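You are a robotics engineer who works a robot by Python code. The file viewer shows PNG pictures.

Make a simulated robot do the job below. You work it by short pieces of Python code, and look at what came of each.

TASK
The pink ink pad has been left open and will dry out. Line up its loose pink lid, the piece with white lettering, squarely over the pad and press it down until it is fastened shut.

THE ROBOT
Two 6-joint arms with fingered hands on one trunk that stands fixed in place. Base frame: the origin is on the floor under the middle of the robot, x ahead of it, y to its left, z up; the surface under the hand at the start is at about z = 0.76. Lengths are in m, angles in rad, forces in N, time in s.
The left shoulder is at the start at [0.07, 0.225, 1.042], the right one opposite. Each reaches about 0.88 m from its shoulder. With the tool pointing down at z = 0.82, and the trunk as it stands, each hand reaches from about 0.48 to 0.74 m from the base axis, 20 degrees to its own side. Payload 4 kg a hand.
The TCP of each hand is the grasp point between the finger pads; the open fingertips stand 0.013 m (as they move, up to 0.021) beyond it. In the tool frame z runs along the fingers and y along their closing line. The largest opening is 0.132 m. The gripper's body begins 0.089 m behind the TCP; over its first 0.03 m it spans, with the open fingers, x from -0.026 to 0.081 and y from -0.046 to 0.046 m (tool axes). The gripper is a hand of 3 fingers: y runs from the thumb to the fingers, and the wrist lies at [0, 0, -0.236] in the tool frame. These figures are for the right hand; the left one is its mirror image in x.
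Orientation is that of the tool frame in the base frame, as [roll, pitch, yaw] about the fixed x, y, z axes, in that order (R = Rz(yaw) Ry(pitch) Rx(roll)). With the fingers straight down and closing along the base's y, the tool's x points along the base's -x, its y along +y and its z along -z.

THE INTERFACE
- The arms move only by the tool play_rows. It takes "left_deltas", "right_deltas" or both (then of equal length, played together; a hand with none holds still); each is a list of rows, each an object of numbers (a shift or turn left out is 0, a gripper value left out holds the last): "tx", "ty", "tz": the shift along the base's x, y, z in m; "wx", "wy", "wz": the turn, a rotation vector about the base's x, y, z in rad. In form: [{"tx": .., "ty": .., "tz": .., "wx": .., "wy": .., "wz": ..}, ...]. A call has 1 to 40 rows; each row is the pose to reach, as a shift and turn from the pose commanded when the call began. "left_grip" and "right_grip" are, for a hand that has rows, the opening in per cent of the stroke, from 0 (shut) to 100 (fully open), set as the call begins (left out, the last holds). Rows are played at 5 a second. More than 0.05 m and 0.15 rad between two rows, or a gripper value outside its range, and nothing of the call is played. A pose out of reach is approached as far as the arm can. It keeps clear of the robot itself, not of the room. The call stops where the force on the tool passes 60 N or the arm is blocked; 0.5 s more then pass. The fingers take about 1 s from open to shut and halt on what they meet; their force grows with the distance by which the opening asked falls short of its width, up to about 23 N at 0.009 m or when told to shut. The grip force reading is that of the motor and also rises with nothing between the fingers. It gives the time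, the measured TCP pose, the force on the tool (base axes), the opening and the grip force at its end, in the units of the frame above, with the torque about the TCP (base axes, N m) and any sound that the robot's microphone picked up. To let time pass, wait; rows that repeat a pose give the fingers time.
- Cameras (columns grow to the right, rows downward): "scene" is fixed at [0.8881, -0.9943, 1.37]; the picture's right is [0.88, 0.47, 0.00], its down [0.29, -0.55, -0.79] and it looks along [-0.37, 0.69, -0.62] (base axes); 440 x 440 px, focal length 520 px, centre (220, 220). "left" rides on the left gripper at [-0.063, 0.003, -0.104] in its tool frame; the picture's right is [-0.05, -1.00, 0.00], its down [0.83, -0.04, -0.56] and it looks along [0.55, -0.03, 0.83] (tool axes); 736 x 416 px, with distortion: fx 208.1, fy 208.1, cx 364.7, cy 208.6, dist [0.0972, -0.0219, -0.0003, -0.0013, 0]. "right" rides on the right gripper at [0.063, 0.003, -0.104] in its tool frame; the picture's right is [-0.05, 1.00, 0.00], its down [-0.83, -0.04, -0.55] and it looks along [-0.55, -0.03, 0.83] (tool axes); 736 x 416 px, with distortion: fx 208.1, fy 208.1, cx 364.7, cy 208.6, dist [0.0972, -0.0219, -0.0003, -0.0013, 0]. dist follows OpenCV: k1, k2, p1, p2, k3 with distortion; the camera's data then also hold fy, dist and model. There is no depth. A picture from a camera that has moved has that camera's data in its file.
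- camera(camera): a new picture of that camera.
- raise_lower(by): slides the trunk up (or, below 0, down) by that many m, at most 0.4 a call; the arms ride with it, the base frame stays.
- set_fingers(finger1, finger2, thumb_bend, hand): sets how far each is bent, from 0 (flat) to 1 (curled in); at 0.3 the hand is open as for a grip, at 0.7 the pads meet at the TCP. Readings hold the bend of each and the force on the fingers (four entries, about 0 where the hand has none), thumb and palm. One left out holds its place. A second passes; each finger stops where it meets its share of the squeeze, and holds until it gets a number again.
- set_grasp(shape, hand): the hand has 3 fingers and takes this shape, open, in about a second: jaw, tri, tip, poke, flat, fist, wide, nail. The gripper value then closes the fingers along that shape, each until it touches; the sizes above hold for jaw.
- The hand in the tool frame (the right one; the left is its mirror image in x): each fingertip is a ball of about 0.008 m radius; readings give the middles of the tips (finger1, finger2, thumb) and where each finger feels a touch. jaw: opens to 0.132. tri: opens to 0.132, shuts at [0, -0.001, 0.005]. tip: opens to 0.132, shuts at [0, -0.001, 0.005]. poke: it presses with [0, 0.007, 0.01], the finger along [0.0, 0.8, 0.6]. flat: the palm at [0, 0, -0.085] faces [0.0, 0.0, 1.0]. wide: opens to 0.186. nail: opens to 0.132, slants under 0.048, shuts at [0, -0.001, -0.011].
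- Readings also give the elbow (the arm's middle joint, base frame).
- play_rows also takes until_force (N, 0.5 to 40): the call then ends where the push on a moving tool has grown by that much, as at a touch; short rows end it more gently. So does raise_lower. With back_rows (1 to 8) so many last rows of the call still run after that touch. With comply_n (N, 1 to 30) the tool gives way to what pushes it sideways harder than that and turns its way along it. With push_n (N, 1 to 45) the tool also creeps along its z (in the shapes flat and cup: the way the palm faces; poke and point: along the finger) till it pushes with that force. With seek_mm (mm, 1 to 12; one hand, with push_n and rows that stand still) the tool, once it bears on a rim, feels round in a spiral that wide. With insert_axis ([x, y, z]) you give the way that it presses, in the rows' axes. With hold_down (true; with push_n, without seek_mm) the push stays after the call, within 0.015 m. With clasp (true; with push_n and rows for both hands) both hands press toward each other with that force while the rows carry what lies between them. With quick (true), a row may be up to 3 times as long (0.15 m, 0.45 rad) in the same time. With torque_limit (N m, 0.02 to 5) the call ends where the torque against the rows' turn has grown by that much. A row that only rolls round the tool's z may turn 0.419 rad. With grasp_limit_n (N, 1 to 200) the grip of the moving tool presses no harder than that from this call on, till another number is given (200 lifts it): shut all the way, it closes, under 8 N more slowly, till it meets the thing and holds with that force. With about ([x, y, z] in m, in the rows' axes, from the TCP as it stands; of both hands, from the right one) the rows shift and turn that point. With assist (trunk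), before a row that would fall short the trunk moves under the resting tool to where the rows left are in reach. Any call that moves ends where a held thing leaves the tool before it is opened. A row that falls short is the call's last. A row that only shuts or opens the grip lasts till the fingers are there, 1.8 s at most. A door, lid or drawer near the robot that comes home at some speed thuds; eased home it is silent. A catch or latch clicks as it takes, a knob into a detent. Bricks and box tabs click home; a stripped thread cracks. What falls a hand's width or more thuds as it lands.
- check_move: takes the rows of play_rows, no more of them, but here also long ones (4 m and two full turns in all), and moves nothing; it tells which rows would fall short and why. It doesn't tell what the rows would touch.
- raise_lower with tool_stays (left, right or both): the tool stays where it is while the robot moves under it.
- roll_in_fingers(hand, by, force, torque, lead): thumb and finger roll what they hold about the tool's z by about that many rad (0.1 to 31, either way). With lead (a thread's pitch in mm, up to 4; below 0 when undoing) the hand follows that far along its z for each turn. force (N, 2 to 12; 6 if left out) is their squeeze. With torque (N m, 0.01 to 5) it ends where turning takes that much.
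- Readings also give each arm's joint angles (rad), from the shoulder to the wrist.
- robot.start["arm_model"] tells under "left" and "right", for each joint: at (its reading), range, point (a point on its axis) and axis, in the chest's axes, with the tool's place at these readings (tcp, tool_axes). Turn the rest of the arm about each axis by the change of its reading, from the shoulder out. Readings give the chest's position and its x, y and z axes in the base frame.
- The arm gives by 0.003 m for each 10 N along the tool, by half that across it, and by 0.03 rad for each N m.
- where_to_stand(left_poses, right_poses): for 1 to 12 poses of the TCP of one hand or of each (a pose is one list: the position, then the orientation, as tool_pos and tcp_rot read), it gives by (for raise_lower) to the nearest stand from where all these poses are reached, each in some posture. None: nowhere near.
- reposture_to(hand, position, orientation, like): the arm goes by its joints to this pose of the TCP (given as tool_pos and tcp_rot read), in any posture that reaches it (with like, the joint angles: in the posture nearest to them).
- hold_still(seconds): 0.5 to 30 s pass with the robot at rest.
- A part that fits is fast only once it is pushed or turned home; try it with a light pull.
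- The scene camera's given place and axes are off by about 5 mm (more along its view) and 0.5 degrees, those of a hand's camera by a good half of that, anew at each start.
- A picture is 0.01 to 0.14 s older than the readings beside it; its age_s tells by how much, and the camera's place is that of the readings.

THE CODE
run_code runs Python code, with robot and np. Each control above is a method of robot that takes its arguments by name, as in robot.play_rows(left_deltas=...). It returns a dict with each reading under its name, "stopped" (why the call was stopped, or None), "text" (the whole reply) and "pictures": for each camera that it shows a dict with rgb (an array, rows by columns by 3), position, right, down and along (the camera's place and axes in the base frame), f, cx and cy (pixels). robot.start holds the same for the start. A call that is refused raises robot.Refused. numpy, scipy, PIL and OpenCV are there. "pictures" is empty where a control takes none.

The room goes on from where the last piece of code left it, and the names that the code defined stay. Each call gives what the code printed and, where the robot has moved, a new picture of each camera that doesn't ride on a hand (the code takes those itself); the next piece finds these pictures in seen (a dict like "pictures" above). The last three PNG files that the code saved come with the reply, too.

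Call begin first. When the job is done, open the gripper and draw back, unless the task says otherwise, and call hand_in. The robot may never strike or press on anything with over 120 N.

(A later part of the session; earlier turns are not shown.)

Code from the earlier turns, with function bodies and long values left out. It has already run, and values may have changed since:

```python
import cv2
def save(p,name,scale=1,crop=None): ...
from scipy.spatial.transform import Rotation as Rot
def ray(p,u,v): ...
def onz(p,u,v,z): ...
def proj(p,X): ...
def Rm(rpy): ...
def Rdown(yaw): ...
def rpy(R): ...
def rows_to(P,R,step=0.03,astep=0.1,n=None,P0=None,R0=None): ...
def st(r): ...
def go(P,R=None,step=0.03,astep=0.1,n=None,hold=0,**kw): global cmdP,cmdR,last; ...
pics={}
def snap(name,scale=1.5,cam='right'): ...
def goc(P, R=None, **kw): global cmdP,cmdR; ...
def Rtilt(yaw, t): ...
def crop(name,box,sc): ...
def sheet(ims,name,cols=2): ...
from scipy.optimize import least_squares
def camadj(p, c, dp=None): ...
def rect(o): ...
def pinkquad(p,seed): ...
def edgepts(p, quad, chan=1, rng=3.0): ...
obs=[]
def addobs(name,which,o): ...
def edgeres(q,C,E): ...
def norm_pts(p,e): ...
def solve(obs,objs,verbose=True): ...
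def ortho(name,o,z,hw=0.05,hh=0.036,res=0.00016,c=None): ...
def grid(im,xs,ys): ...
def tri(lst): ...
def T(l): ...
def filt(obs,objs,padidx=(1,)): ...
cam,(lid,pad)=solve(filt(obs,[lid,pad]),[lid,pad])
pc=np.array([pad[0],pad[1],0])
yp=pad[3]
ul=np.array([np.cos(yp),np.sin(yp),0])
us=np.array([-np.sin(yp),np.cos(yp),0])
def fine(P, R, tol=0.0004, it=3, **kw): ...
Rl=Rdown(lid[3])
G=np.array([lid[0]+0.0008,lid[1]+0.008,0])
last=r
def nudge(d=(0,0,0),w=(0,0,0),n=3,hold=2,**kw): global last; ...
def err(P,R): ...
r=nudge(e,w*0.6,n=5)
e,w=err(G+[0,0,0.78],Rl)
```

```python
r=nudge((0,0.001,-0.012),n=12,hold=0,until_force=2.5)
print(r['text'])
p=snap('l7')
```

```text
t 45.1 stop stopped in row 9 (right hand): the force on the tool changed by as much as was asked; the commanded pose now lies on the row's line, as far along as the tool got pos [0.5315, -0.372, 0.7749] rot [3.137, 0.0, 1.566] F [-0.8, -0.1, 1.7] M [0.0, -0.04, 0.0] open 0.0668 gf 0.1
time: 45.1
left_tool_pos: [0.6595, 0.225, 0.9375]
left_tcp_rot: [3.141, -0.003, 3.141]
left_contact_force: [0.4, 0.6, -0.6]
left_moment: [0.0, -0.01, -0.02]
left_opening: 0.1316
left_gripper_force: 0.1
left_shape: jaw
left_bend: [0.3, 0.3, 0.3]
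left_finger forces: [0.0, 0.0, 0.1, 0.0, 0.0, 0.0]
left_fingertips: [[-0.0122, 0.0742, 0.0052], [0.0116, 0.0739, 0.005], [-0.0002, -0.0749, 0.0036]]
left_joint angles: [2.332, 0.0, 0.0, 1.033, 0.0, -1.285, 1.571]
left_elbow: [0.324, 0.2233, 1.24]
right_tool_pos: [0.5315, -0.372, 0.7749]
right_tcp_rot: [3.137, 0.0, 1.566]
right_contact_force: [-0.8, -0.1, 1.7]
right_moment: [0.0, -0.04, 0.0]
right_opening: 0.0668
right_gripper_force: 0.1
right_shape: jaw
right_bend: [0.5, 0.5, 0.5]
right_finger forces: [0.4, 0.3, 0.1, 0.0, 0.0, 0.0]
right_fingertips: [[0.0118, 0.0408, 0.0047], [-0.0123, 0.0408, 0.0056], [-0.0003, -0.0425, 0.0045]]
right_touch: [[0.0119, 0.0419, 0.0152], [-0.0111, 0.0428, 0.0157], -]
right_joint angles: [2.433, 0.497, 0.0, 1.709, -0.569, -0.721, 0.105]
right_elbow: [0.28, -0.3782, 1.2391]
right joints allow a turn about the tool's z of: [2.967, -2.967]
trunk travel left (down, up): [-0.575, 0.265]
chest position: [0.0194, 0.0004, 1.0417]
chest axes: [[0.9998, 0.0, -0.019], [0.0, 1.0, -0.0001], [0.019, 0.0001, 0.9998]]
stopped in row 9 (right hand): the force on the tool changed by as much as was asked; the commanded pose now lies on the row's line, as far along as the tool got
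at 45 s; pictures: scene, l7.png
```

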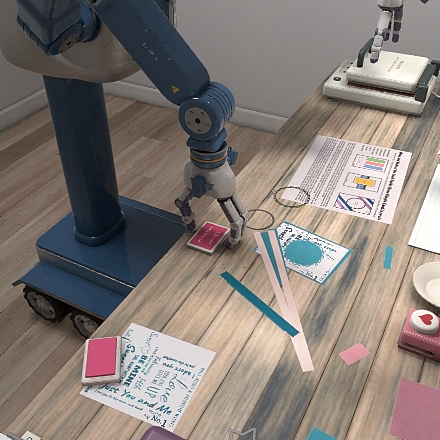

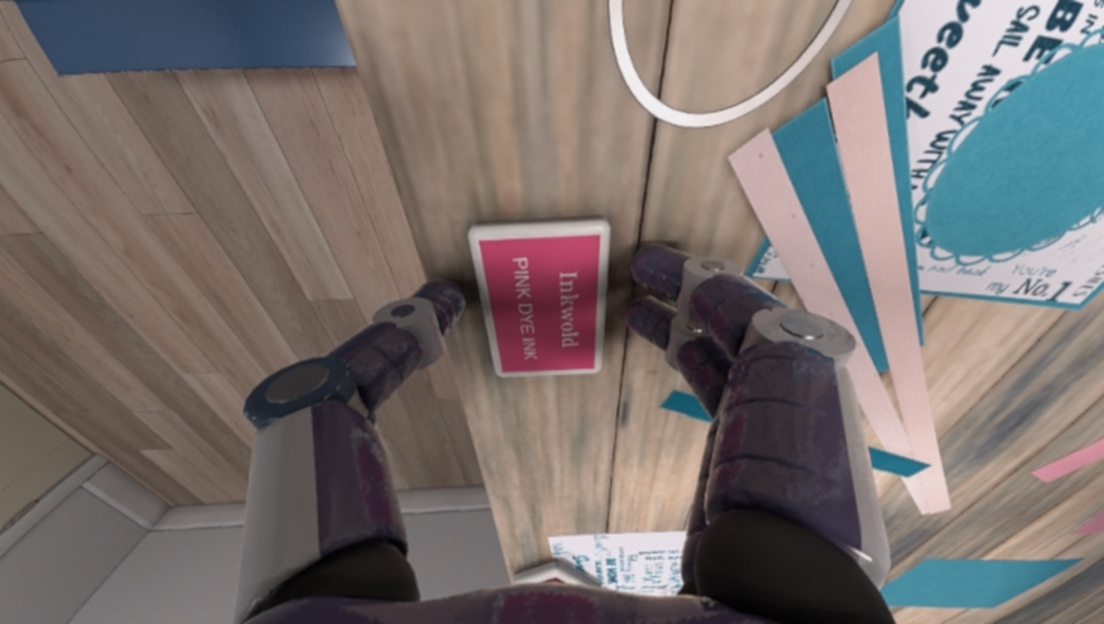

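```python
addobs('l7',0,lid)
r=nudge((-0.0003,0,0.0003),n=1,hold=6,right_grip=0,grasp_limit_n=8)
for k in ['right_finger forces','right_fingertips','right_touch','right_bend']: print(k,r.get(k))
p=snap('g1')
```

```text
l7 0 [[-13.7, -45.2], [-2.8, 4.4], [-1.5, 3.1], [-13.1, -57.8]] [2, 12, 12, 0]
t 47.8 stop None pos [0.5303, -0.3734, 0.7751] rot [3.139, 0.0, 1.566] F [-0.2, 1.1, 0.6] M [0.04, 0.03, -0.02] open 0.0475 gf 8.5
right_finger forces [3.6, 3.5, 0.1, 0.0, 6.9, 0.0]
right_fingertips [[0.0129, 0.0312, 0.0047], [-0.0119, 0.032, 0.0049], [0.0009, -0.0317, 0.0046]]
right_touch [[0.012, 0.0275, 0.0064], [-0.0113, 0.0266, 0.0061], [-0.0001, -0.026, 0.0061]]
right_bend [0.55, 0.55, 0.56]
at 48 s; pictures: scene, g1.png
```

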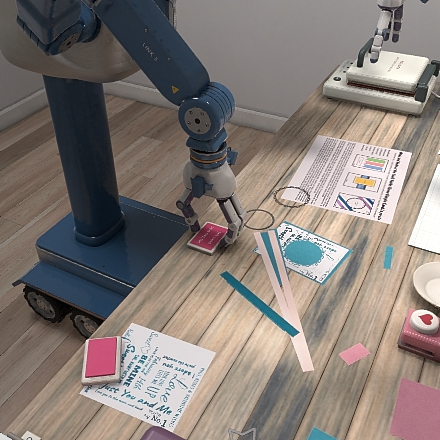

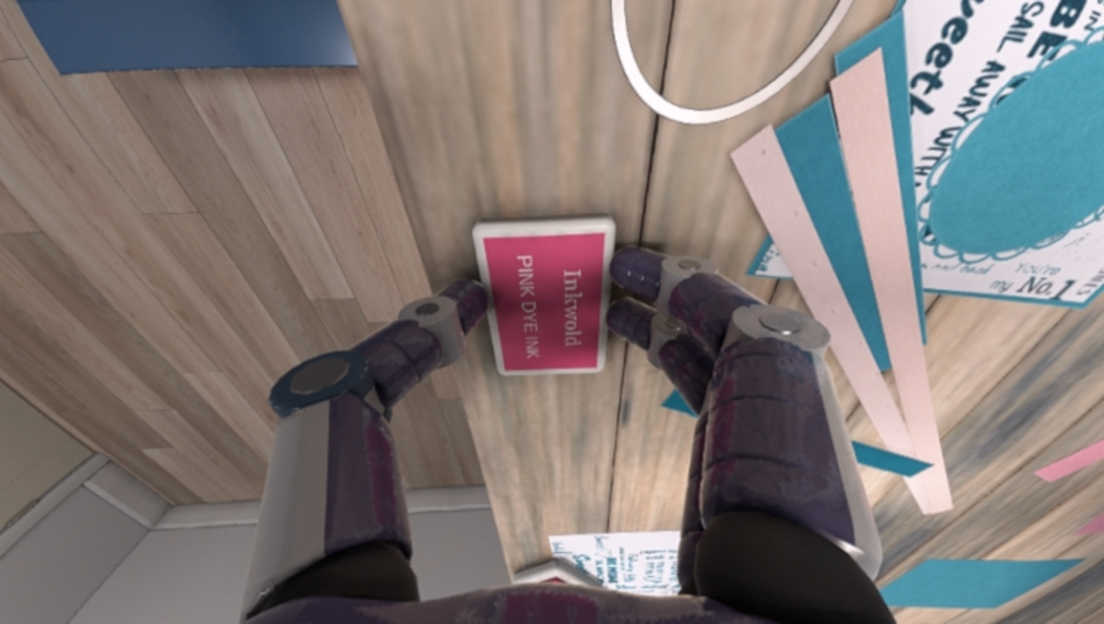

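```python
obs=[o for o in obs if o[0]!='l7']
r=nudge((0,0,0.012),n=4,hold=0)
r=nudge((0,0,0.025),n=3,hold=2)
for k in ['right_finger forces','right_fingertips','right_touch','right_bend']: print(k,r.get(k))
p=snap('g2')
def track(p,C,it=2):
    # edges found round predicted corners
    q=proj(camadj(p,cam) if 'dist' in p else p,C)
    for i in range(it):
        E=edgepts(p,q,rng=4.0 if i==0 else 3.0)
        if min(len(e) for e in E)<3: break
        L=[]
        for e in E:
            vx,vy,x0,y0=cv2.fitLine(e.astype(np.float32),cv2.DIST_HUBER,0,0.01,0.01)[:,0]; L.append(np.array([vy,-vx,-(vy*x0-vx*y0)]))
        q=np.array([(lambda h:h[:2]/h[2])(np.cross(L[i-1],L[i])) for i in range(4)])
    return E,q
def rect6(x,L,W):
    R=Rot.from_rotvec(x[3:6]).as_matrix()
    return np.array([x[:3]+R@np.array([a*L/2,b*W/2,0]) for a,b in [(1,1),(-1,1),(-1,-1),(1,-1)]])
def lidpose(name,x0):
    p=pics[name]; q=camadj(p,cam)
    E,_=track(p,rect6(x0,lid[4],lid[5])); En=[norm_pts(p,e) for e in E]
    S=least_squares(lambda x:edgeres(q,rect6(x,lid[4],lid[5]),En),x0,x_scale=0.001,loss='soft_l1',f_scale=0.3)
    x=S.x; R=Rot.from_rotvec(x[3:]).as_matrix()
    print(name,'lid',x[:3].round(4),'rpy',rpy(R).round(4),'rms',np.sqrt((S.fun**2).mean()).round(2),[len(e) for e in E],'| in tool',(p['R'].T@(x[:3]-p['P'])).round(4),Rot.from_matrix(p['R'].T@R@np.diag([-1.,1,-1])).as_rotvec().round(4))
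    return x
x0=np.r_[lid[:3],0,0,lid[3]]
x7=lidpose('l7',x0); x1=lidpose('g1',x0)
x2=lidpose('g2',x1+np.r_[pics['g2']['P']-pics['g1']['P'],0,0,0])
```

```text
t 48.8 stop None pos [0.5294, -0.3731, 0.7853] rot [3.139, 0.0, 1.566] F [0.0, 0.4, 0.0] M [0.03, 0.03, -0.02] open 0.0476 gf 8.2
t 49.9 stop None pos [0.5294, -0.3745, 0.8112] rot [3.139, 0.0, 1.566] F [0.6, 0.4, -0.8] M [0.0, -0.01, -0.01] open 0.0476 gf 8.0
right_finger forces [3.3, 3.3, 0.1, 0.1, 6.3, 0.1]
right_fingertips [[0.0129, 0.0312, 0.0047], [-0.0119, 0.032, 0.0049], [0.0009, -0.0317, 0.0046]]
right_touch [[0.0117, 0.0257, 0.0058], [-0.0113, 0.0258, 0.0061], [-0.0003, -0.0255, 0.0063]]
right_bend [0.55, 0.55, 0.56]
l7 lid [ 0.529  -0.3798  0.768 ] rpy [-3.8000e-03  1.3000e-03 -1.5712e+00] rms 0.07 [12, 12, 12, 12] | in tool [-0.0079 -0.0024  0.0068] [ 0.0084  0.0013 -0.0044]
g1 lid [ 0.5318 -0.3807  0.7683] rpy [ 0.0041  0.0043 -1.5754] rms 0.07 [12, 12, 11, 12] | in tool [-0.0073  0.0015  0.0068] [-0.0015  0.0043 -0.0001]
g2 lid [ 0.5297 -0.3814  0.8045] rpy [ 0.0188  0.0086 -1.5756] rms 0.07 [12, 12, 12, 12] | in tool [-0.0069  0.0003  0.0067] [-0.0162  0.0086  0.0001]
at 50 s; pictures: scene, g2.png
```

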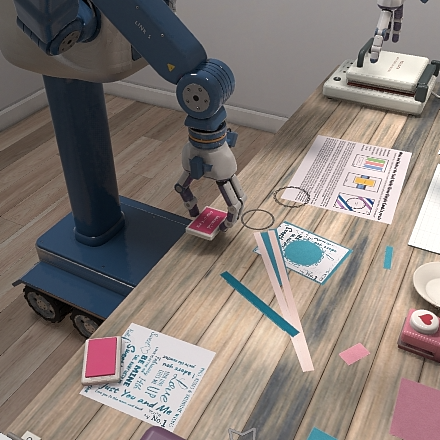

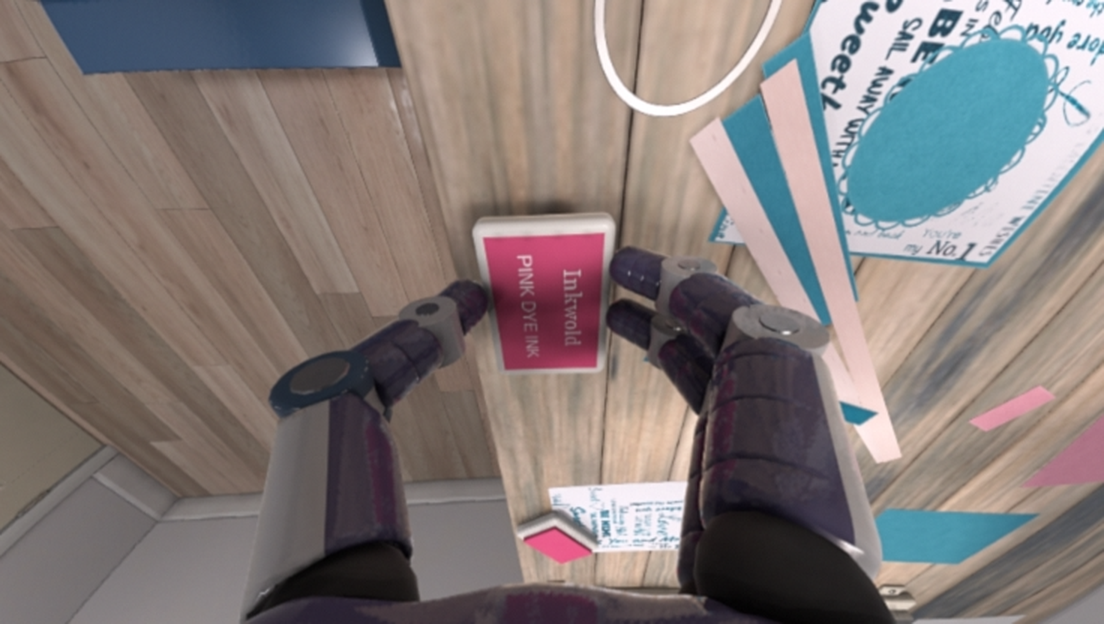

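```python
def camT(p):
    q=camadj(p,cam); return np.stack([q['right'],q['down'],q['along']],1),q['position']
A,o=camT(pics['g2']); lidc_t=A.T@(x2[:3]-o); lidc_R=A.T@Rot.from_rotvec(x2[3:]).as_matrix()
for n in ['l5','l6','l7','g1','g2','p2','p4']:
    p=pics[n]; print(n,(p['R'].T@(p['position']-p['P'])).round(4),(p['R'].T@p['along']).round(4),(p['R'].T@p['right']).round(4))
Rp=Rdown(pad[3])
H=pc-0.007*ul
r=goc([0.529,-0.40,0.825],Rl,hold=0,step=0.02)
r=goc(H-0.03*ul+[0,0,0.82],Rp,hold=1,step=0.02)
r=goc(H+[0,0,0.812],Rp,hold=3,step=0.01)
print(r['right_joint angles'],r['right_finger forces'])
p=snap('h1')
```

```text
l5 [ 0.062   0.0034 -0.1039] [-0.5542 -0.0305  0.8318] [-0.0521  0.9987  0.0019]
l6 [ 0.0609  0.0035 -0.1035] [-0.5553 -0.0305  0.8311] [-5.450e-02  9.984e-01  2.000e-04]
l7 [ 0.0628  0.0024 -0.1026] [-0.5559 -0.0306  0.8307] [-0.0516  0.9987  0.0023]
g1 [ 0.0625  0.0048 -0.1029] [-0.5545 -0.0296  0.8316] [-0.0515  0.9987  0.0012]
g2 [ 0.0629  0.0034 -0.1033] [-0.5545 -0.0277  0.8317] [-5.090e-02  9.987e-01 -7.000e-04]
p2 [ 0.0631  0.0024 -0.1053] [-0.5528 -0.0282  0.8329] [-5.110e-02  9.986e-01 -1.000e-04]
p4 [ 0.0625  0.0044 -0.1016] [-0.5568 -0.0281  0.8302] [-5.180e-02  9.987e-01 -9.000e-04]
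t 50.8 stop None pos [0.5304, -0.3992, 0.8255] rot [-3.138, 0.002, 1.572] F [-0.2, 0.1, 0.4] M [-0.01, 0.04, -0.03] open 0.0476 gf 8.3
t 54.5 stop None pos [0.506, -0.6513, 0.8193] rot [-3.14, -0.009, 2.172] F [-0.8, 0.3, 0.2] M [-0.01, -0.03, 0.02] open 0.0475 gf 8.1
t 56.0 stop None pos [0.5224, -0.6764, 0.8123] rot [-3.14, -0.006, 2.178] F [0.7, -0.1, -0.4] M [0.02, 0.01, -0.02] open 0.0474 gf 8.0
[2.07, 0.86, 0.0, 0.63, -0.374, -1.292, -1.299] [3.3, 3.2, 0.1, 0.0, 5.7, 0.0]
at 56 s; pictures: scene, h1.png
```

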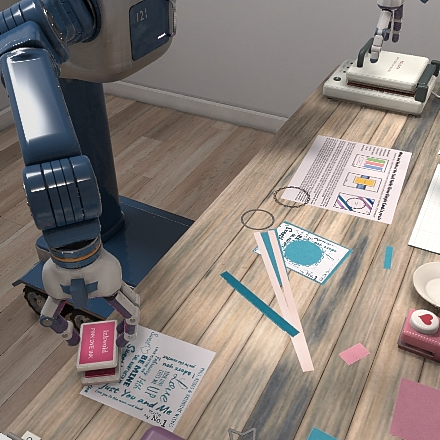

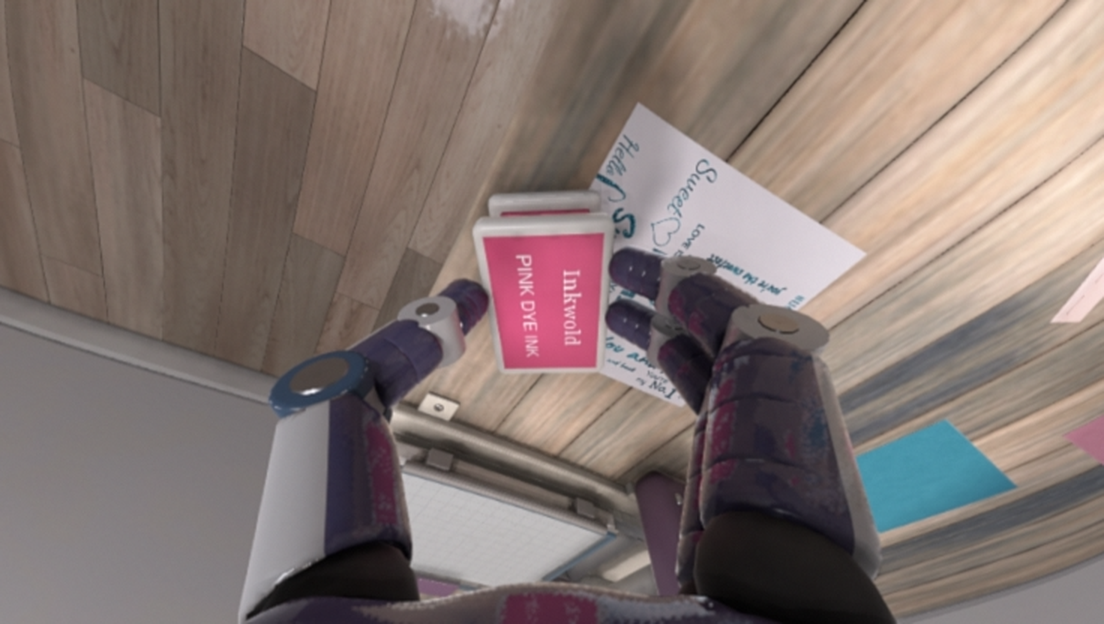

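```python
RES=0.0004; OX,OY=0.46,-0.50; NX,NY=650,700
def orthoT(q,z):
    xs=OX+np.arange(NX)*RES; ys=OY-np.arange(NY)*RES
    X=np.stack(np.broadcast_arrays(xs[None,:],ys[:,None],z),-1).reshape(-1,3)
    uv=proj(q,X).reshape(NY,NX,2).astype(np.float32)
    g=cv2.cvtColor(q['rgb'],cv2.COLOR_RGB2GRAY).astype(np.float32)
    im=cv2.remap(g,uv[...,0],uv[...,1],cv2.INTER_CUBIC,borderValue=0)
    ok=(uv[...,0]>2)&(uv[...,0]<733)&(uv[...,1]>2)&(uv[...,1]<413)
    im=cv2.GaussianBlur(im,(0,0),1.2); im=np.log(im.clip(5))-cv2.GaussianBlur(np.log(im.clip(5)),(0,0),8)
    return im,ok
def match(qa,qb,z,h=18,sr=10,thr=0.85):
    A,oa=orthoT(qa,z);B,ob=orthoT(qb,z); out=[]
    for j in range(h+sr,NY-h-sr,16):
        for i in range(h+sr,NX-h-sr,16):
            X=np.array([OX+i*RES,OY-j*RES,z])
            d=X-np.r_[pad[:2],z]
            if X[0]<0.495 or (abs(d@ul)<0.055 and abs(d@us)<0.04): continue
            if not(oa[j-h:j+h+1,i-h:i+h+1].all() and ob[j-h-sr:j+h+sr+1,i-h-sr:i+h+sr+1].all()): continue
            t=A[j-h:j+h+1,i-h:i+h+1]
            gy,gx=np.gradient(t); M=np.array([[(gx*gx).mean(),(gx*gy).mean()],[(gx*gy).mean(),(gy*gy).mean()]]); ev=np.linalg.eigvalsh(M)
            if ev[0]<4e-5 or ev[0]/ev[1]<0.12: continue
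            c=cv2.matchTemplate(B[j-h-sr:j+h+sr+1,i-h-sr:i+h+sr+1],t,cv2.TM_CCOEFF_NORMED)
            y,x=np.unravel_index(c.argmax(),c.shape)
            if c[y,x]<thr or min(x,y)==0 or max(x,y)==2*sr: continue
            g=np.array([c[y,x+1]-c[y,x-1],c[y+1,x]-c[y-1,x]])/2
            hxy=(c[y+1,x+1]+c[y-1,x-1]-c[y+1,x-1]-c[y-1,x+1])/4
            Hh=np.array([[c[y,x+1]+c[y,x-1]-2*c[y,x],hxy],[hxy,c[y+1,x]+c[y-1,x]-2*c[y,x]]])
            dd=-np.linalg.solve(Hh,g)
            if abs(dd).max()>1: continue
            Xb=X+np.array([(x-sr+dd[0])*RES,-(y-sr+dd[1])*RES,0])
            out.append(np.r_[proj(qa,X)[0],proj(qb,Xb)[0]])
    return np.array(out).reshape(-1,4)
def hit(q,n,z):
    d=n@np.stack([q['right'],q['down'],q['along']]); return q['position']+d*((z-q['position'][2])/d[:,2])[:,None]
addobs('p7',1,pad)
names=['p1','p2','p3','p4','p5','p6','p7','h1']
ZT=0.7595
Ms=[]
for a in range(len(names)):
    for b in range(a+1,len(names)):
        m=match(camadj(pics[names[a]],cam),camadj(pics[names[b]],cam),ZT,sr=14)
        if len(m)>4: Ms.append((names[a],names[b],norm_pts(pics[names[a]],m[:,:2]),norm_pts(pics[names[b]],m[:,2:])))
print([(a,b,len(x)) for a,b,x,y in Ms])
pob=[(n,[norm_pts(pics[n],e) for e in E]) for n,w,E in filt(obs,[lid,pad]) if w==1 and n in names]
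def fba(x):
    c=x[:6];o=x[6:12]; dps={n:x[12+6*i:18+6*i] for i,n in enumerate(names)}
    Q={n:camadj(pics[n],c,dps[n]) for n in names}
    res=[(c[:3]-cam[:3])/0.003,(c[3:]-cam[3:])/0.002]
    for n,E in pob: res.append(edgeres(Q[n],rect(o),E)/0.3)
    for a,b,na,nb in Ms: res.append(((hit(Q[a],na,ZT)-hit(Q[b],nb,ZT))[:,:2]/0.0004).ravel())
    for n in names: res+=[dps[n][:3]/0.002,dps[n][3:]/0.0008]
    return np.concatenate(res)
S=least_squares(fba,np.r_[cam,pad,np.zeros(6*len(names))],x_scale=0.001,loss='cauchy')
cam2=S.x[:6];pad2=S.x[6:12]; Q={n:camadj(pics[n],cam2,S.x[12+6*i:18+6*i]) for i,n in enumerate(names)}
print(cam2.round(4),pad2.round(4),np.median(abs(S.fun)))
for i,n in enumerate(names): print(n,S.x[12+6*i:18+6*i].round(4))
```

```text
p7 1 [[-1.8, 1.4], [-2.0, 1.6], [0.0, 2.6], [-0.4, 1.0]] [12, 12, 12, 12]
[('p1', 'p2', 232), ('p1', 'p3', 270), ('p1', 'p4', 23), ('p1', 'p5', 83), ('p1', 'p6', 126), ('p1', 'p7', 123), ('p1', 'h1', 80), ('p2', 'p3', 241), ('p2', 'p4', 23), ('p2', 'p5', 90), ('p2', 'p6', 128), ('p2', 'p7', 132), ('p2', 'h1', 91), ('p3', 'p4', 23), ('p3', 'p5', 87), ('p3', 'p6', 153), ('p3', 'p7', 128), ('p3', 'h1', 93), ('p4', 'p5', 17), ('p4', 'p6', 22), ('p4', 'p7', 38), ('p4', 'h1', 16), ('p5', 'p6', 118), ('p5', 'p7', 36), ('p5', 'h1', 74), ('p6', 'p7', 42), ('p6', 'h1', 75), ('p7', 'h1', 62)]
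[-1.000e-04  5.400e-03 -4.600e-03  1.400e-03 -4.930e-02  1.552e-01] [ 5.014e-01 -6.621e-01  7.595e-01 -9.664e-01  2.000e-04  1.000e-04] 0.0019400960331317219
p1 [-0.0001  0.0001  0.0002  0.0161 -0.0545 -0.0181]
p2 [ 0.0003 -0.0003 -0.0008 -0.0232  0.0082 -0.0066]
p3 [-0.0002 -0.      0.0017 -0.0002  0.0002 -0.0076]
p4 [-0.     -0.0003  0.0007  0.0002  0.0063  0.0002]
p5 [-0.     -0.     -0.      0.     -0.0129  0.0031]
p6 [-0.0003 -0.     -0.004  -0.0157  0.0114  0.0027]
p7 [-0.0001  0.0001 -0.0003  0.0073 -0.0272 -0.0176]
h1 [-0.0002 -0.      0.     -0.0138 -0.0013 -0.001 ]
at 56 s; pictures: none, as the robot has not moved
```

```python
def rob(r): return np.sign(r)*np.sqrt(2*np.log1p(r*r/2))
def reproj(qa,qb,na,nb,z):
    X=hit(qa,na,z)-qb['position']; v=X@np.stack([qb['right'],qb['down'],qb['along']],1)
    return ((v[:,:2]/v[:,2:]-nb[:,:2])*208.1).ravel()
def fba(x):
    c=x[:6];o=x[6:12]; dps={n:x[12+6*i:18+6*i] for i,n in enumerate(names)}
    Q={n:camadj(pics[n],c,dps[n]) for n in names}
    res=[(c[:3]-cam[:3])/0.003,(c[3:]-cam[3:])/0.002]
    for n in names: res+=[dps[n][:3]/0.002,dps[n][3:]/0.0008]
    for n,E in pob: res.append(rob(edgeres(Q[n],rect(o),E)/0.3))
    for a,b,na,nb in Ms: res.append(rob(reproj(Q[a],Q[b],na,nb,ZT)/0.3)*0.4)
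    return np.concatenate(res)
S=least_squares(fba,np.r_[cam,pad,np.zeros(6*len(names))],x_scale=0.001)
cam2=S.x[:6];pad2=S.x[6:12]; Q={n:camadj(pics[n],cam2,S.x[12+6*i:18+6*i]) for i,n in enumerate(names)}
print(cam2.round(4),pad2.round(4),np.median(abs(S.fun)))
for i,n in enumerate(names): print(n,S.x[12+6*i:18+6*i].round(4))
print([round(float(np.median(abs(reproj(Q[a],Q[b],na,nb,ZT)))),2) for a,b,na,nb in Ms])
print([round(float(np.std(edgeres(Q[n],rect(pad2),E))),2) for n,E in pob])
def lid_in(q,name):
    global lidc_t,lidc_R
    A=np.stack([q['right'],q['down'],q['along']],1); o=q['position']
    x0=np.r_[o+A@lidc_t,Rot.from_matrix(A@lidc_R).as_rotvec()]
    p=pics[name]; uv=proj(q,rect6(x0,lid[4],lid[5]))
    E=edgepts(p,uv,rng=3.0); En=[norm_pts(p,e) for e in E]
    S=least_squares(lambda x:edgeres(q,rect6(x,lid[4],lid[5]),En),x0,x_scale=0.001,loss='soft_l1',f_scale=0.3)
    x=S.x; R=Rot.from_rotvec(x[3:]).as_matrix()
    lidc_t=A.T@(x[:3]-o); lidc_R=A.T@R
    d=x[:3]-pad2[:3]; w=Rot.from_matrix(Rot.from_euler('z',pad2[3]).as_matrix()@R.T).as_rotvec()
    print(name,'lid',x[:3].round(4),'off along/across/up mm',np.round([d@ul*1e3,d@us*1e3,d[2]*1e3],2),'turn needed (l,s,z)',np.round([w@ul,w@us,w[2]],4),'rms',np.sqrt((S.fun**2).mean()).round(2),'incam',lidc_t.round(4))
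    return x,d,w
x,d,w=lid_in(Q['h1'],'h1')
```

```text
[ 0.0007  0.0032 -0.0064  0.0002 -0.0025  0.0012] [ 0.5265 -0.6823  0.7734 -0.9653  0.0617  0.039 ] 0.08440352910379195
p1 [-0.0007  0.0003  0.0004  0.0001  0.      0.0001]
p2 [-0.0003 -0.0006 -0.0004  0.0013 -0.     -0.0004]
p3 [ 0.0015 -0.0013  0.0011 -0.0005 -0.0003 -0.0004]
p4 [ 0.0016 -0.001  -0.0015 -0.      0.0008  0.0013]
p5 [-0.0001 -0.0002  0.002  -0.0006 -0.0005 -0.0003]
p6 [-0.0002 -0.0014  0.0002  0.0002  0.0005  0.0002]
p7 [ 0.0002 -0.0006 -0.001   0.0003  0.0002  0.0006]
h1 [ 0.0003  0.001  -0.0007 -0.0007 -0.0007 -0.0011]
[0.06, 0.06, 0.1, 0.07, 0.07, 0.05, 0.08, 0.05, 0.09, 0.05, 0.06, 0.04, 0.04, 0.18, 0.09, 0.09, 0.06, 0.08, 0.06, 0.1, 0.07, 0.08, 0.03, 0.06, 0.06, 0.07, 0.09, 0.06]
[0.06, 0.1, 0.08, 0.11, 0.11, 0.11]
h1 lid [ 0.5267 -0.683   0.805 ] off along/across/up mm [ 0.64 -0.21 31.6 ] turn needed (l,s,z) [-0.0221 -0.0192 -0.0003] rms 0.05 incam [-0.0002 -0.001   0.13  ]
at 56 s; pictures: none, as the robot has not moved
```

```python
def locate(name,refs=('p2','p3','p6','p7','h1')):
    p=pics[name]; dp=np.zeros(6)
    for it in range(2):
        q=camadj(p,cam2,dp); MM=[]
        for n in refs:
            m=match(Q[n],q,ZT,sr=12 if it==0 else 5)
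            if len(m)>3: MM.append((n,norm_pts(pics[n],m[:,:2]),norm_pts(p,m[:,2:])))
        def f(dp):
            q=camadj(p,cam2,dp)
            return np.concatenate([dp[:3]/0.002,dp[3:]/0.001]+[rob(reproj(Q[n],q,a,b,ZT)/0.3)*0.6 for n,a,b in MM])
        dp=least_squares(f,dp,x_scale=0.001).x
    q=camadj(p,cam2,dp); Q[name]=q
    print(name,'dp',dp.round(4),[len(a) for n,a,b in MM],[round(float(np.median(abs(reproj(Q[n],q,a,b,ZT)))),2) for n,a,b in MM])
    return q
r=nudge(-0.0005*ul+np.array([0,0,-0.016]),-0.018*ul-0.014*us,n=8,hold=3)
p=snap('h2'); x,d,w=lid_in(locate('h2'),'h2')
```

```text
t 58.3 stop None pos [0.5229, -0.6766, 0.7946] rot [-3.133, 0.007, 2.176] F [0.0, 0.0, -0.1] M [0.01, -0.03, -0.02] open 0.0474 gf 7.9
h2 dp [ 0.0007 -0.0002 -0.0012 -0.0012 -0.0002 -0.001 ] [88, 79, 61, 68, 96] [0.05, 0.07, 0.08, 0.05, 0.04]
h2 lid [ 0.5261 -0.683   0.789 ] off along/across/up mm [ 0.24 -0.74 15.57] turn needed (l,s,z) [-0.0205 -0.007   0.0006] rms 0.06 incam [-0.0003 -0.001   0.1301]
at 58 s; pictures: scene, h2.png
```

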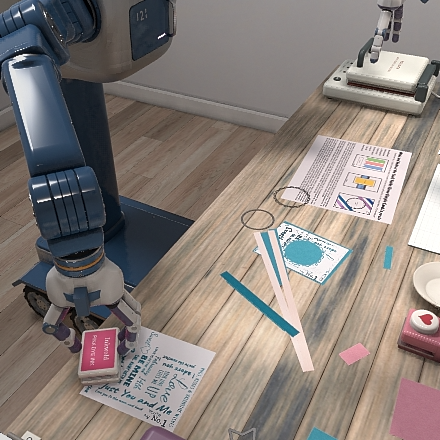

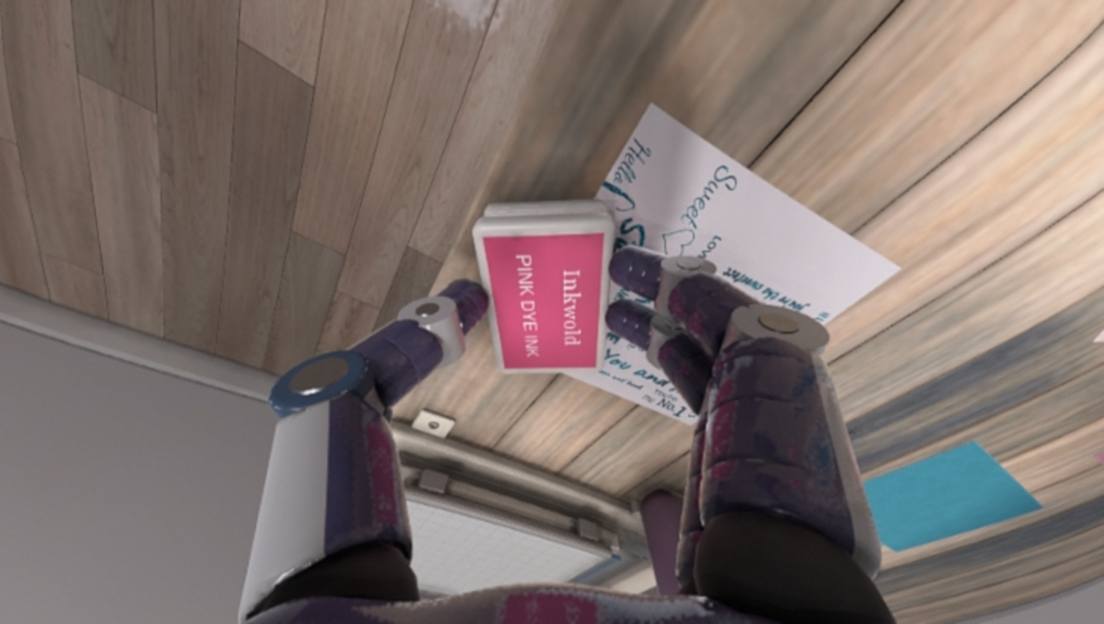

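```python
print(last.get('right_touch'),last['right_finger forces'])
r=nudge(0.0006*us+np.array([0,0,-0.005]),-0.012*ul-0.004*us,n=4,hold=2)
p=snap('h3'); x,d,w=lid_in(locate('h3'),'h3')
print(last.get('right_touch'),last['right_finger forces'])
```

```text
[[0.0128, 0.0258, 0.0058], [-0.012, 0.0263, 0.0062], [0.0005, -0.0257, 0.0067]] [3.2, 3.1, 0.0, 0.0, 5.6, 0.0]
t 59.6 stop None pos [0.5223, -0.6766, 0.7905] rot [-3.117, 0.018, 2.179] F [-0.6, 0.5, 0.7] M [0.0, 0.02, 0.0] open 0.0474 gf 8.1
h3 dp [ 0.001   0.0005 -0.0005  0.0001 -0.0002 -0.0003] [94, 76, 58, 73, 87] [0.05, 0.07, 0.09, 0.06, 0.04]
h3 lid [ 0.5259 -0.6831  0.7845] off along/across/up mm [ 0.3  -0.95 11.05] turn needed (l,s,z) [-0.0038  0.0033 -0.0004] rms 0.06 incam [-0.0003 -0.0011  0.1301]
[[0.0118, 0.0262, 0.005], [-0.0123, 0.0261, 0.0053], [-0.0002, -0.0261, 0.0057]] [3.2, 3.2, 0.1, 0.1, 5.6, 0.0]
at 60 s; pictures: scene, h3.png
```

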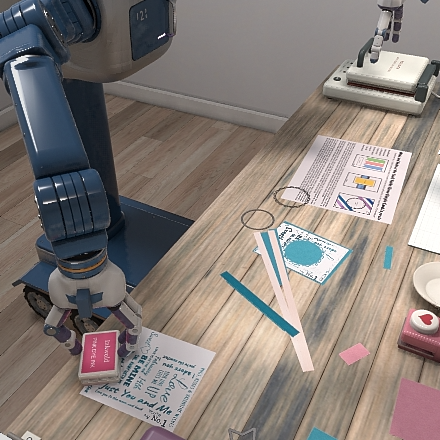

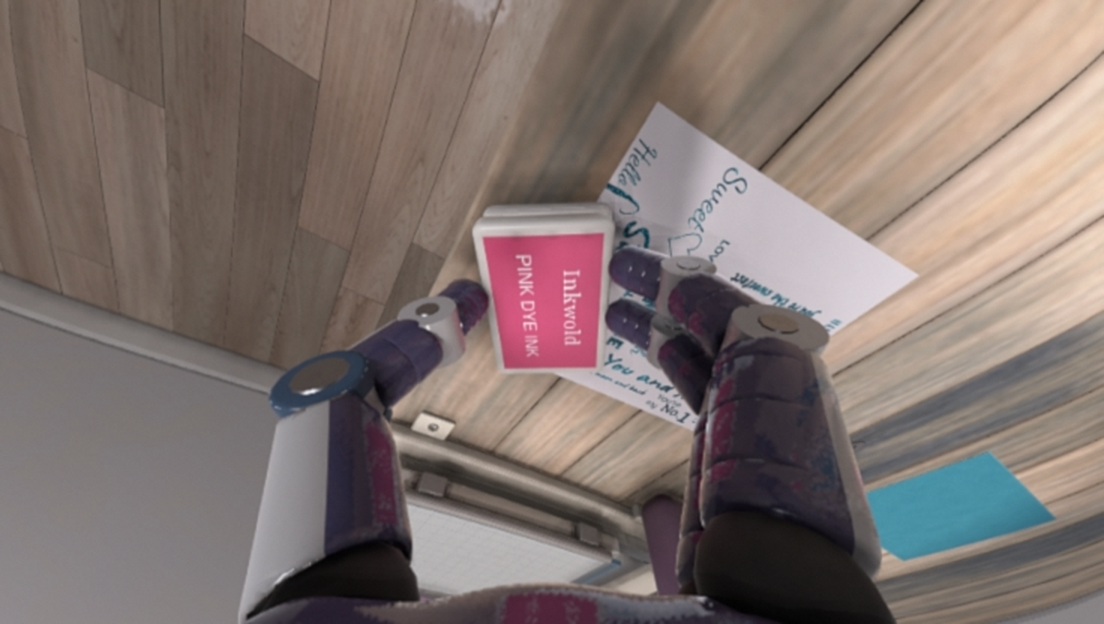

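```python
r=nudge(0.0009*us-0.0002*ul+np.array([0,0,-0.0005]),n=3,hold=2)
p=snap('h4'); x,d,w=lid_in(locate('h4'),'h4')
```

```text
t 60.7 stop None pos [0.5231, -0.6759, 0.7914] rot [-3.117, 0.018, 2.179] F [0.3, 0.2, 0.1] M [0.03, 0.0, 0.0] open 0.0474 gf 7.9
h4 dp [ 0.0001 -0.0008 -0.0002  0.0011 -0.0003  0.0008] [96, 81, 58, 75, 83] [0.05, 0.08, 0.11, 0.06, 0.04]
h4 lid [ 0.5264 -0.6825  0.7838] off along/across/up mm [ 0.03 -0.18 10.4 ] turn needed (l,s,z) [-0.0056  0.0037 -0.0008] rms 0.06 incam [-0.0003 -0.0011  0.1302]
at 61 s; pictures: scene, h4.png
```

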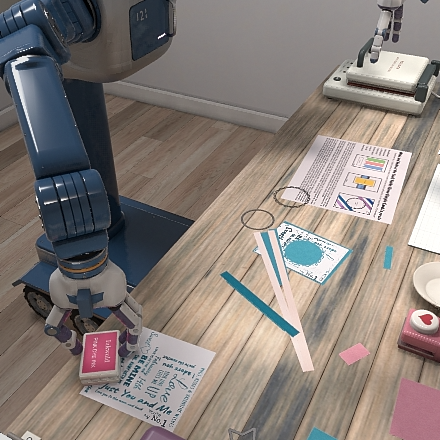

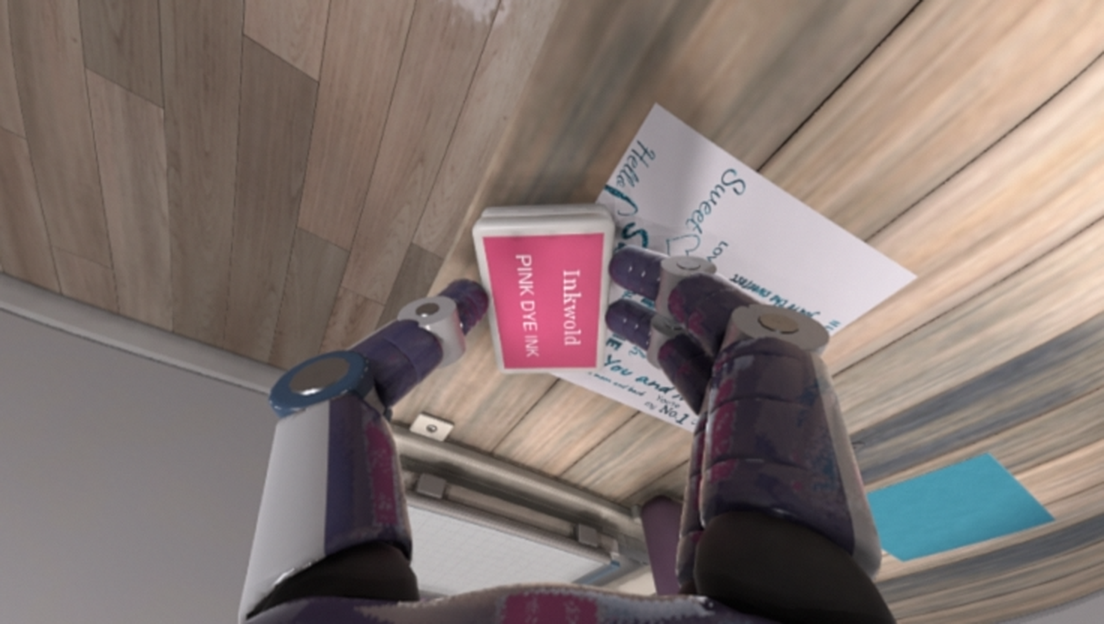

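```python
def extra(r):
    for l in r['text'].split('\n'):
        if not l.startswith('left') and any(k in l for k in ['sound','click','touch','finger forces','mean','heard','stopped','push']): print('   ',l)
r=nudge(np.array([0,0,-0.011]),n=16,hold=0,until_force=3)
extra(r)
p=snap('h5'); x,d,w=lid_in(locate('h5'),'h5')
s2=robot.camera(camera='scene')['pictures']['scene']; save(s2,'b.png',10,(65,320,145,395))
```

```text
t 63.3 stop stopped in row 10 (right hand): the force on the tool changed by as much as was asked; the commanded pose now lies on the row's line, as far along as the tool got pos [0.5232, -0.6754, 0.7856] rot [-3.117, 0.018, 2.179] F [0.4, -0.8, 1.5] M [0.01, -0.02, 0.0] open 0.0474 gf 7.8
    right_finger forces: [3.6, 3.5, 0.0, 0.0, 6.7, 0.0]
    right_touch: [[0.0116, 0.0263, 0.0054], [-0.0124, 0.0264, 0.0047], [0.0, -0.0264, 0.0072]]
    stopped in row 10 (right hand): the force on the tool changed by as much as was asked; the commanded pose now lies on the row's line, as far along as the tool got
h5 dp [-0.0015 -0.0007 -0.0003  0.0003  0.0001  0.0008] [97, 84, 53, 80, 77] [0.05, 0.07, 0.12, 0.06, 0.04]
h5 lid [ 0.5263 -0.6819  0.7797] off along/across/up mm [-0.52  0.08  6.25] turn needed (l,s,z) [-0.0107 -0.0016 -0.0014] rms 0.05 incam [-0.0004 -0.0008  0.1299]
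at 63 s; pictures: scene, h5.png, b.png
```

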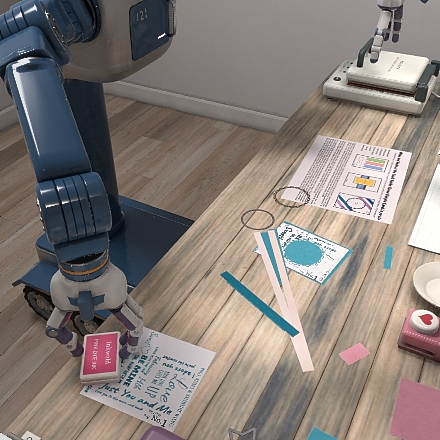

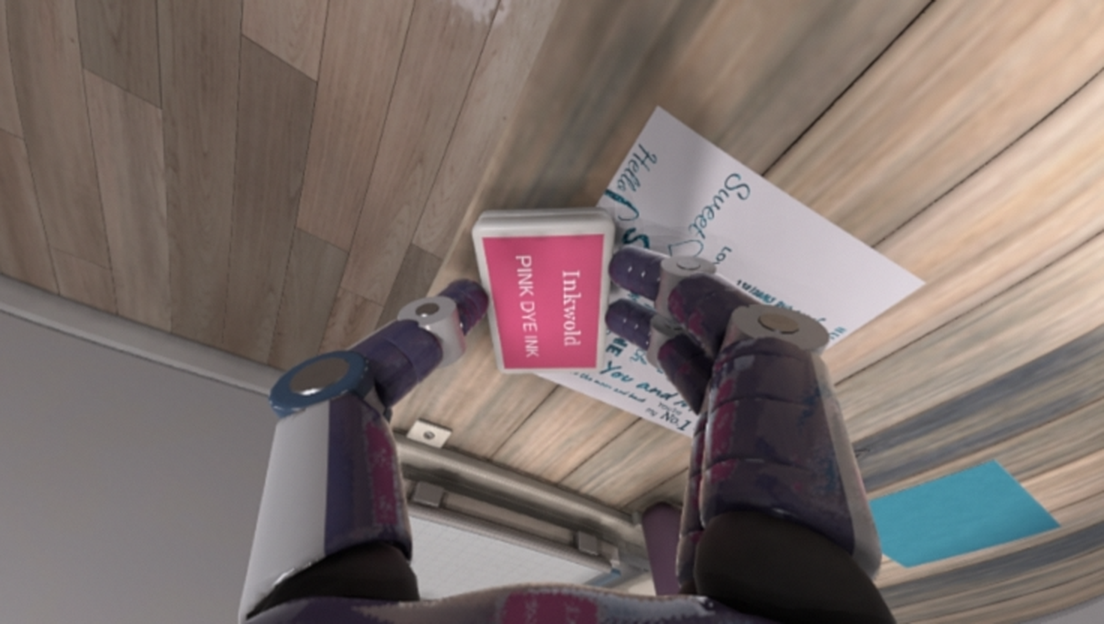

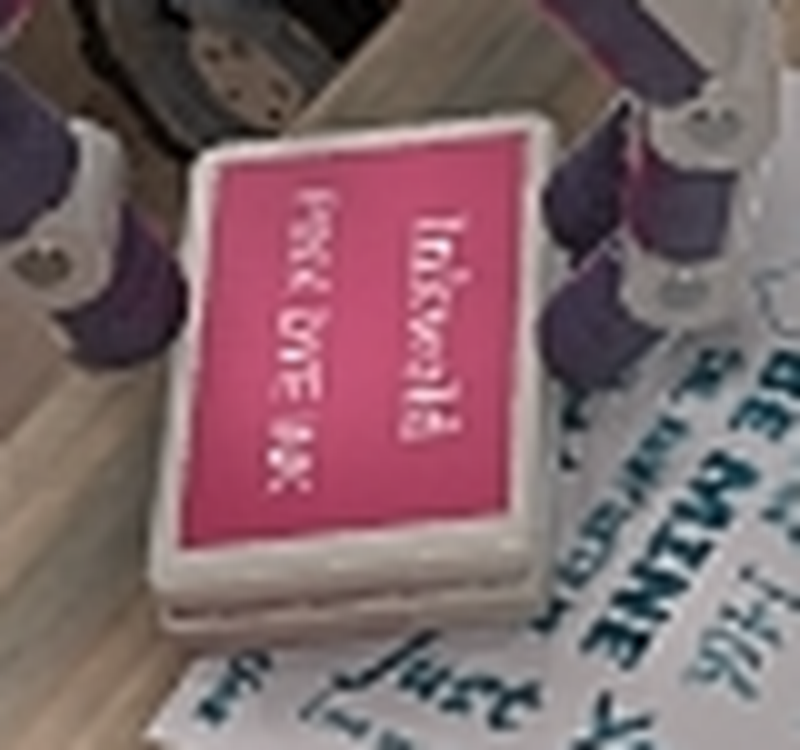

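```python
r=nudge(0.0003*ul,n=1,hold=9,push_n=8)
extra(r); print([k for k in r.keys() if not k.startswith('left')]); print(r['text'].split('chest axes')[1])
p=snap('h6'); x,d,w=lid_in(locate('h6'),'h6')
s2=robot.camera(camera='scene')['pictures']['scene']; save(s2,'b.png',10,(65,320,145,395))
```

```text
t 65.4 stop None pos [0.5225, -0.6762, 0.7852] rot [-3.116, 0.019, 2.178] F [-0.4, -0.1, 9.3] M [0.05, -0.02, -0.02] open 0.0481 gf 7.8
    right_mean force: [-0.24, -0.03, 6.98]
    right_finger forces: [4.2, 4.0, 0.0, 0.0, 9.1, 0.0]
    right_touch: [[0.0123, 0.0252, 0.005], [-0.0118, 0.0258, 0.0051], [0.0005, -0.0256, 0.0052]]
['stopped', 'text', 'time', 'right_tool_pos', 'right_tcp_rot', 'right_contact_force', 'right_mean force', 'right_moment', 'right_opening', 'right_gripper_force', 'right_shape', 'right_bend', 'right_finger forces', 'right_fingertips', 'right_touch', 'right_joint angles', 'right_elbow', "right joints allow a turn about the tool's z of", 'trunk travel left (down, up)', 'chest position', 'chest axes', 'pictures']
: [[0.9998, 0.0, -0.0182], [0.0, 1.0, -0.0012], [0.0182, 0.0012, 0.9998]]
h6 dp [ 0.0005 -0.0006 -0.0017  0.0001  0.0007 -0.0001] [100, 86, 55, 81, 77] [0.05, 0.07, 0.14, 0.06, 0.04]
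h6 lid [ 0.5264 -0.6821  0.7794] off along/across/up mm [-0.25  0.04  5.93] turn needed (l,s,z) [-0.0077 -0.0013 -0.0008] rms 0.04 incam [-4.000e-04 -1.000e-04  1.287e-01]
at 65 s; pictures: scene, h6.png, b.png
```

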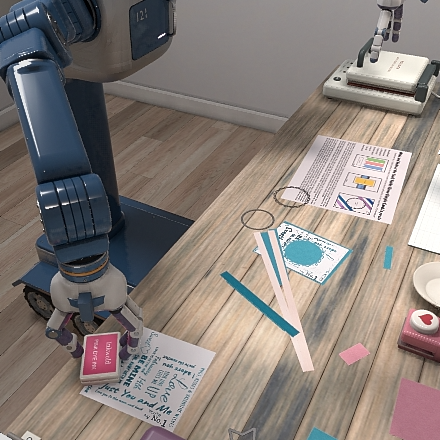

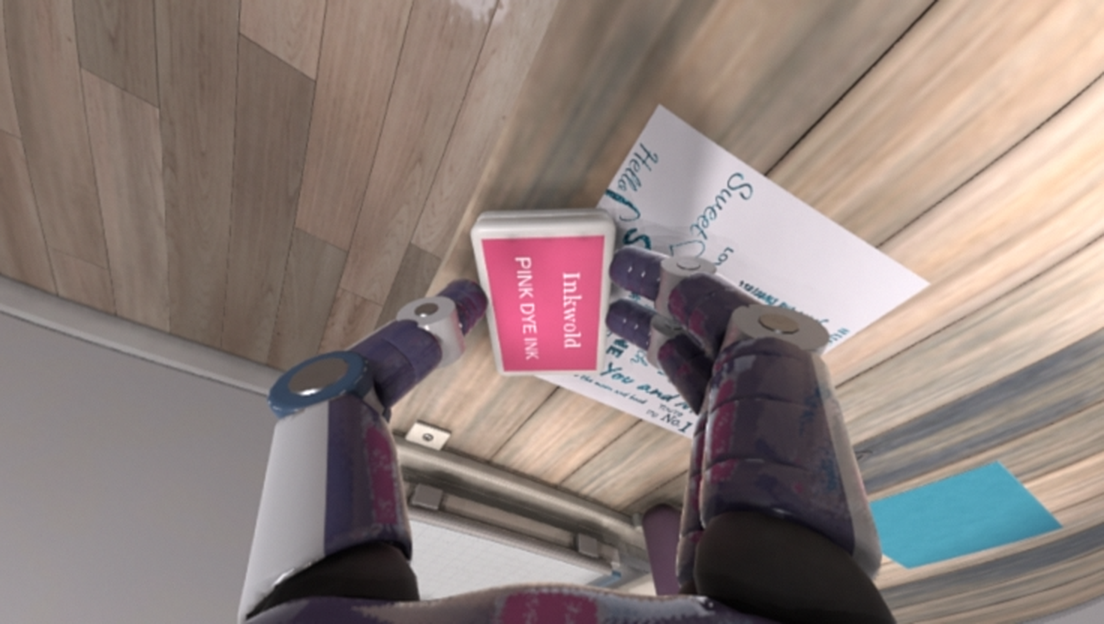

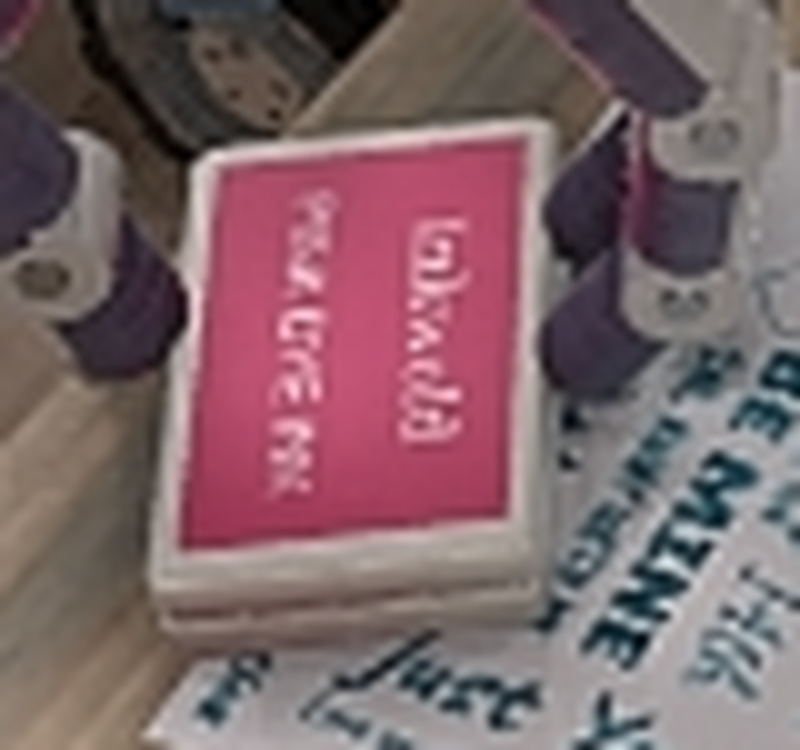

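```python
r=robot.hold_still(seconds=0.5); last=r; st(r); extra(r)
fz=r['right_mean force'][2]
r=nudge((0,0,max(0,fz-1.5)*0.0003),n=2,hold=1); extra(r)
r=nudge((0,0,0),n=1,hold=4,right_grip=52); extra(r)
r=nudge((0,0,0.025),n=4,hold=2)
p=snap('h7'); q=locate('h7')
def lid_at(name,x0):
    global lidc_t,lidc_R
    q=Q[name]; A=np.stack([q['right'],q['down'],q['along']],1)
    lidc_t=A.T@(x0[:3]-q['position']); lidc_R=A.T@Rot.from_rotvec(x0[3:]).as_matrix()
    return lid_in(q,name)
x,d,w=lid_at('h7',x)
s2=robot.camera(camera='scene')['pictures']['scene']; pics['s_before']=s2; save(s2,'b.png',10,(65,320,145,395))
```

```text
t 65.9 stop None pos [0.5225, -0.6762, 0.7852] rot [-3.116, 0.019, 2.178] F [-0.1, 0.3, 8.1] M [0.05, -0.02, 0.0] open 0.0481 gf 7.9
    right_mean force: [-0.91, 0.18, 8.19]
    right_finger forces: [4.2, 4.0, 0.1, 0.1, 9.1, 0.0]
    right_touch: [[0.0122, 0.0257, 0.0046], [-0.0122, 0.0266, 0.0044], [-0.0006, -0.0259, 0.0058]]
t 66.6 stop None pos [0.5232, -0.6767, 0.7855] rot [-3.118, 0.018, 2.178] F [-0.4, 1.0, 5.0] M [0.03, -0.01, 0.01] open 0.0481 gf 8.1
    right_finger forces: [4.1, 4.0, 0.1, 0.0, 8.2, 0.0]
    right_touch: [[0.0121, 0.0258, 0.0049], [-0.0118, 0.0264, 0.005], [-0.0001, -0.0257, 0.0053]]
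t 69.5 stop None pos [0.5231, -0.6769, 0.7859] rot [-3.115, 0.018, 2.178] F [1.5, -0.3, -0.5] M [-0.03, 0.02, 0.01] open 0.0684 gf 0.1
    right_mean force: [0.11, -0.21, 0.39]
    right_finger forces: [0.1, 0.1, 0.1, 0.0, 0.0, 0.0]
    heard: snap
t 70.8 stop None pos [0.5231, -0.6774, 0.8078] rot [-3.115, 0.017, 2.178] F [0.3, 0.5, -0.2] M [0.0, -0.01, 0.02] open 0.0685 gf 0.1
h7 dp [ 0.001   0.0001  0.0004  0.0002  0.0016 -0.0008] [121, 105, 62, 93, 86] [0.05, 0.07, 0.07, 0.06, 0.04]
h7 lid [ 0.5266 -0.6826  0.7798] off along/across/up mm [ 0.2  -0.13  6.32] turn needed (l,s,z) [-0.0068 -0.0048  0.0006] rms 0.05 incam [-0.0004 -0.0135  0.1465]
at 71 s; pictures: scene, h7.png, b.png
```

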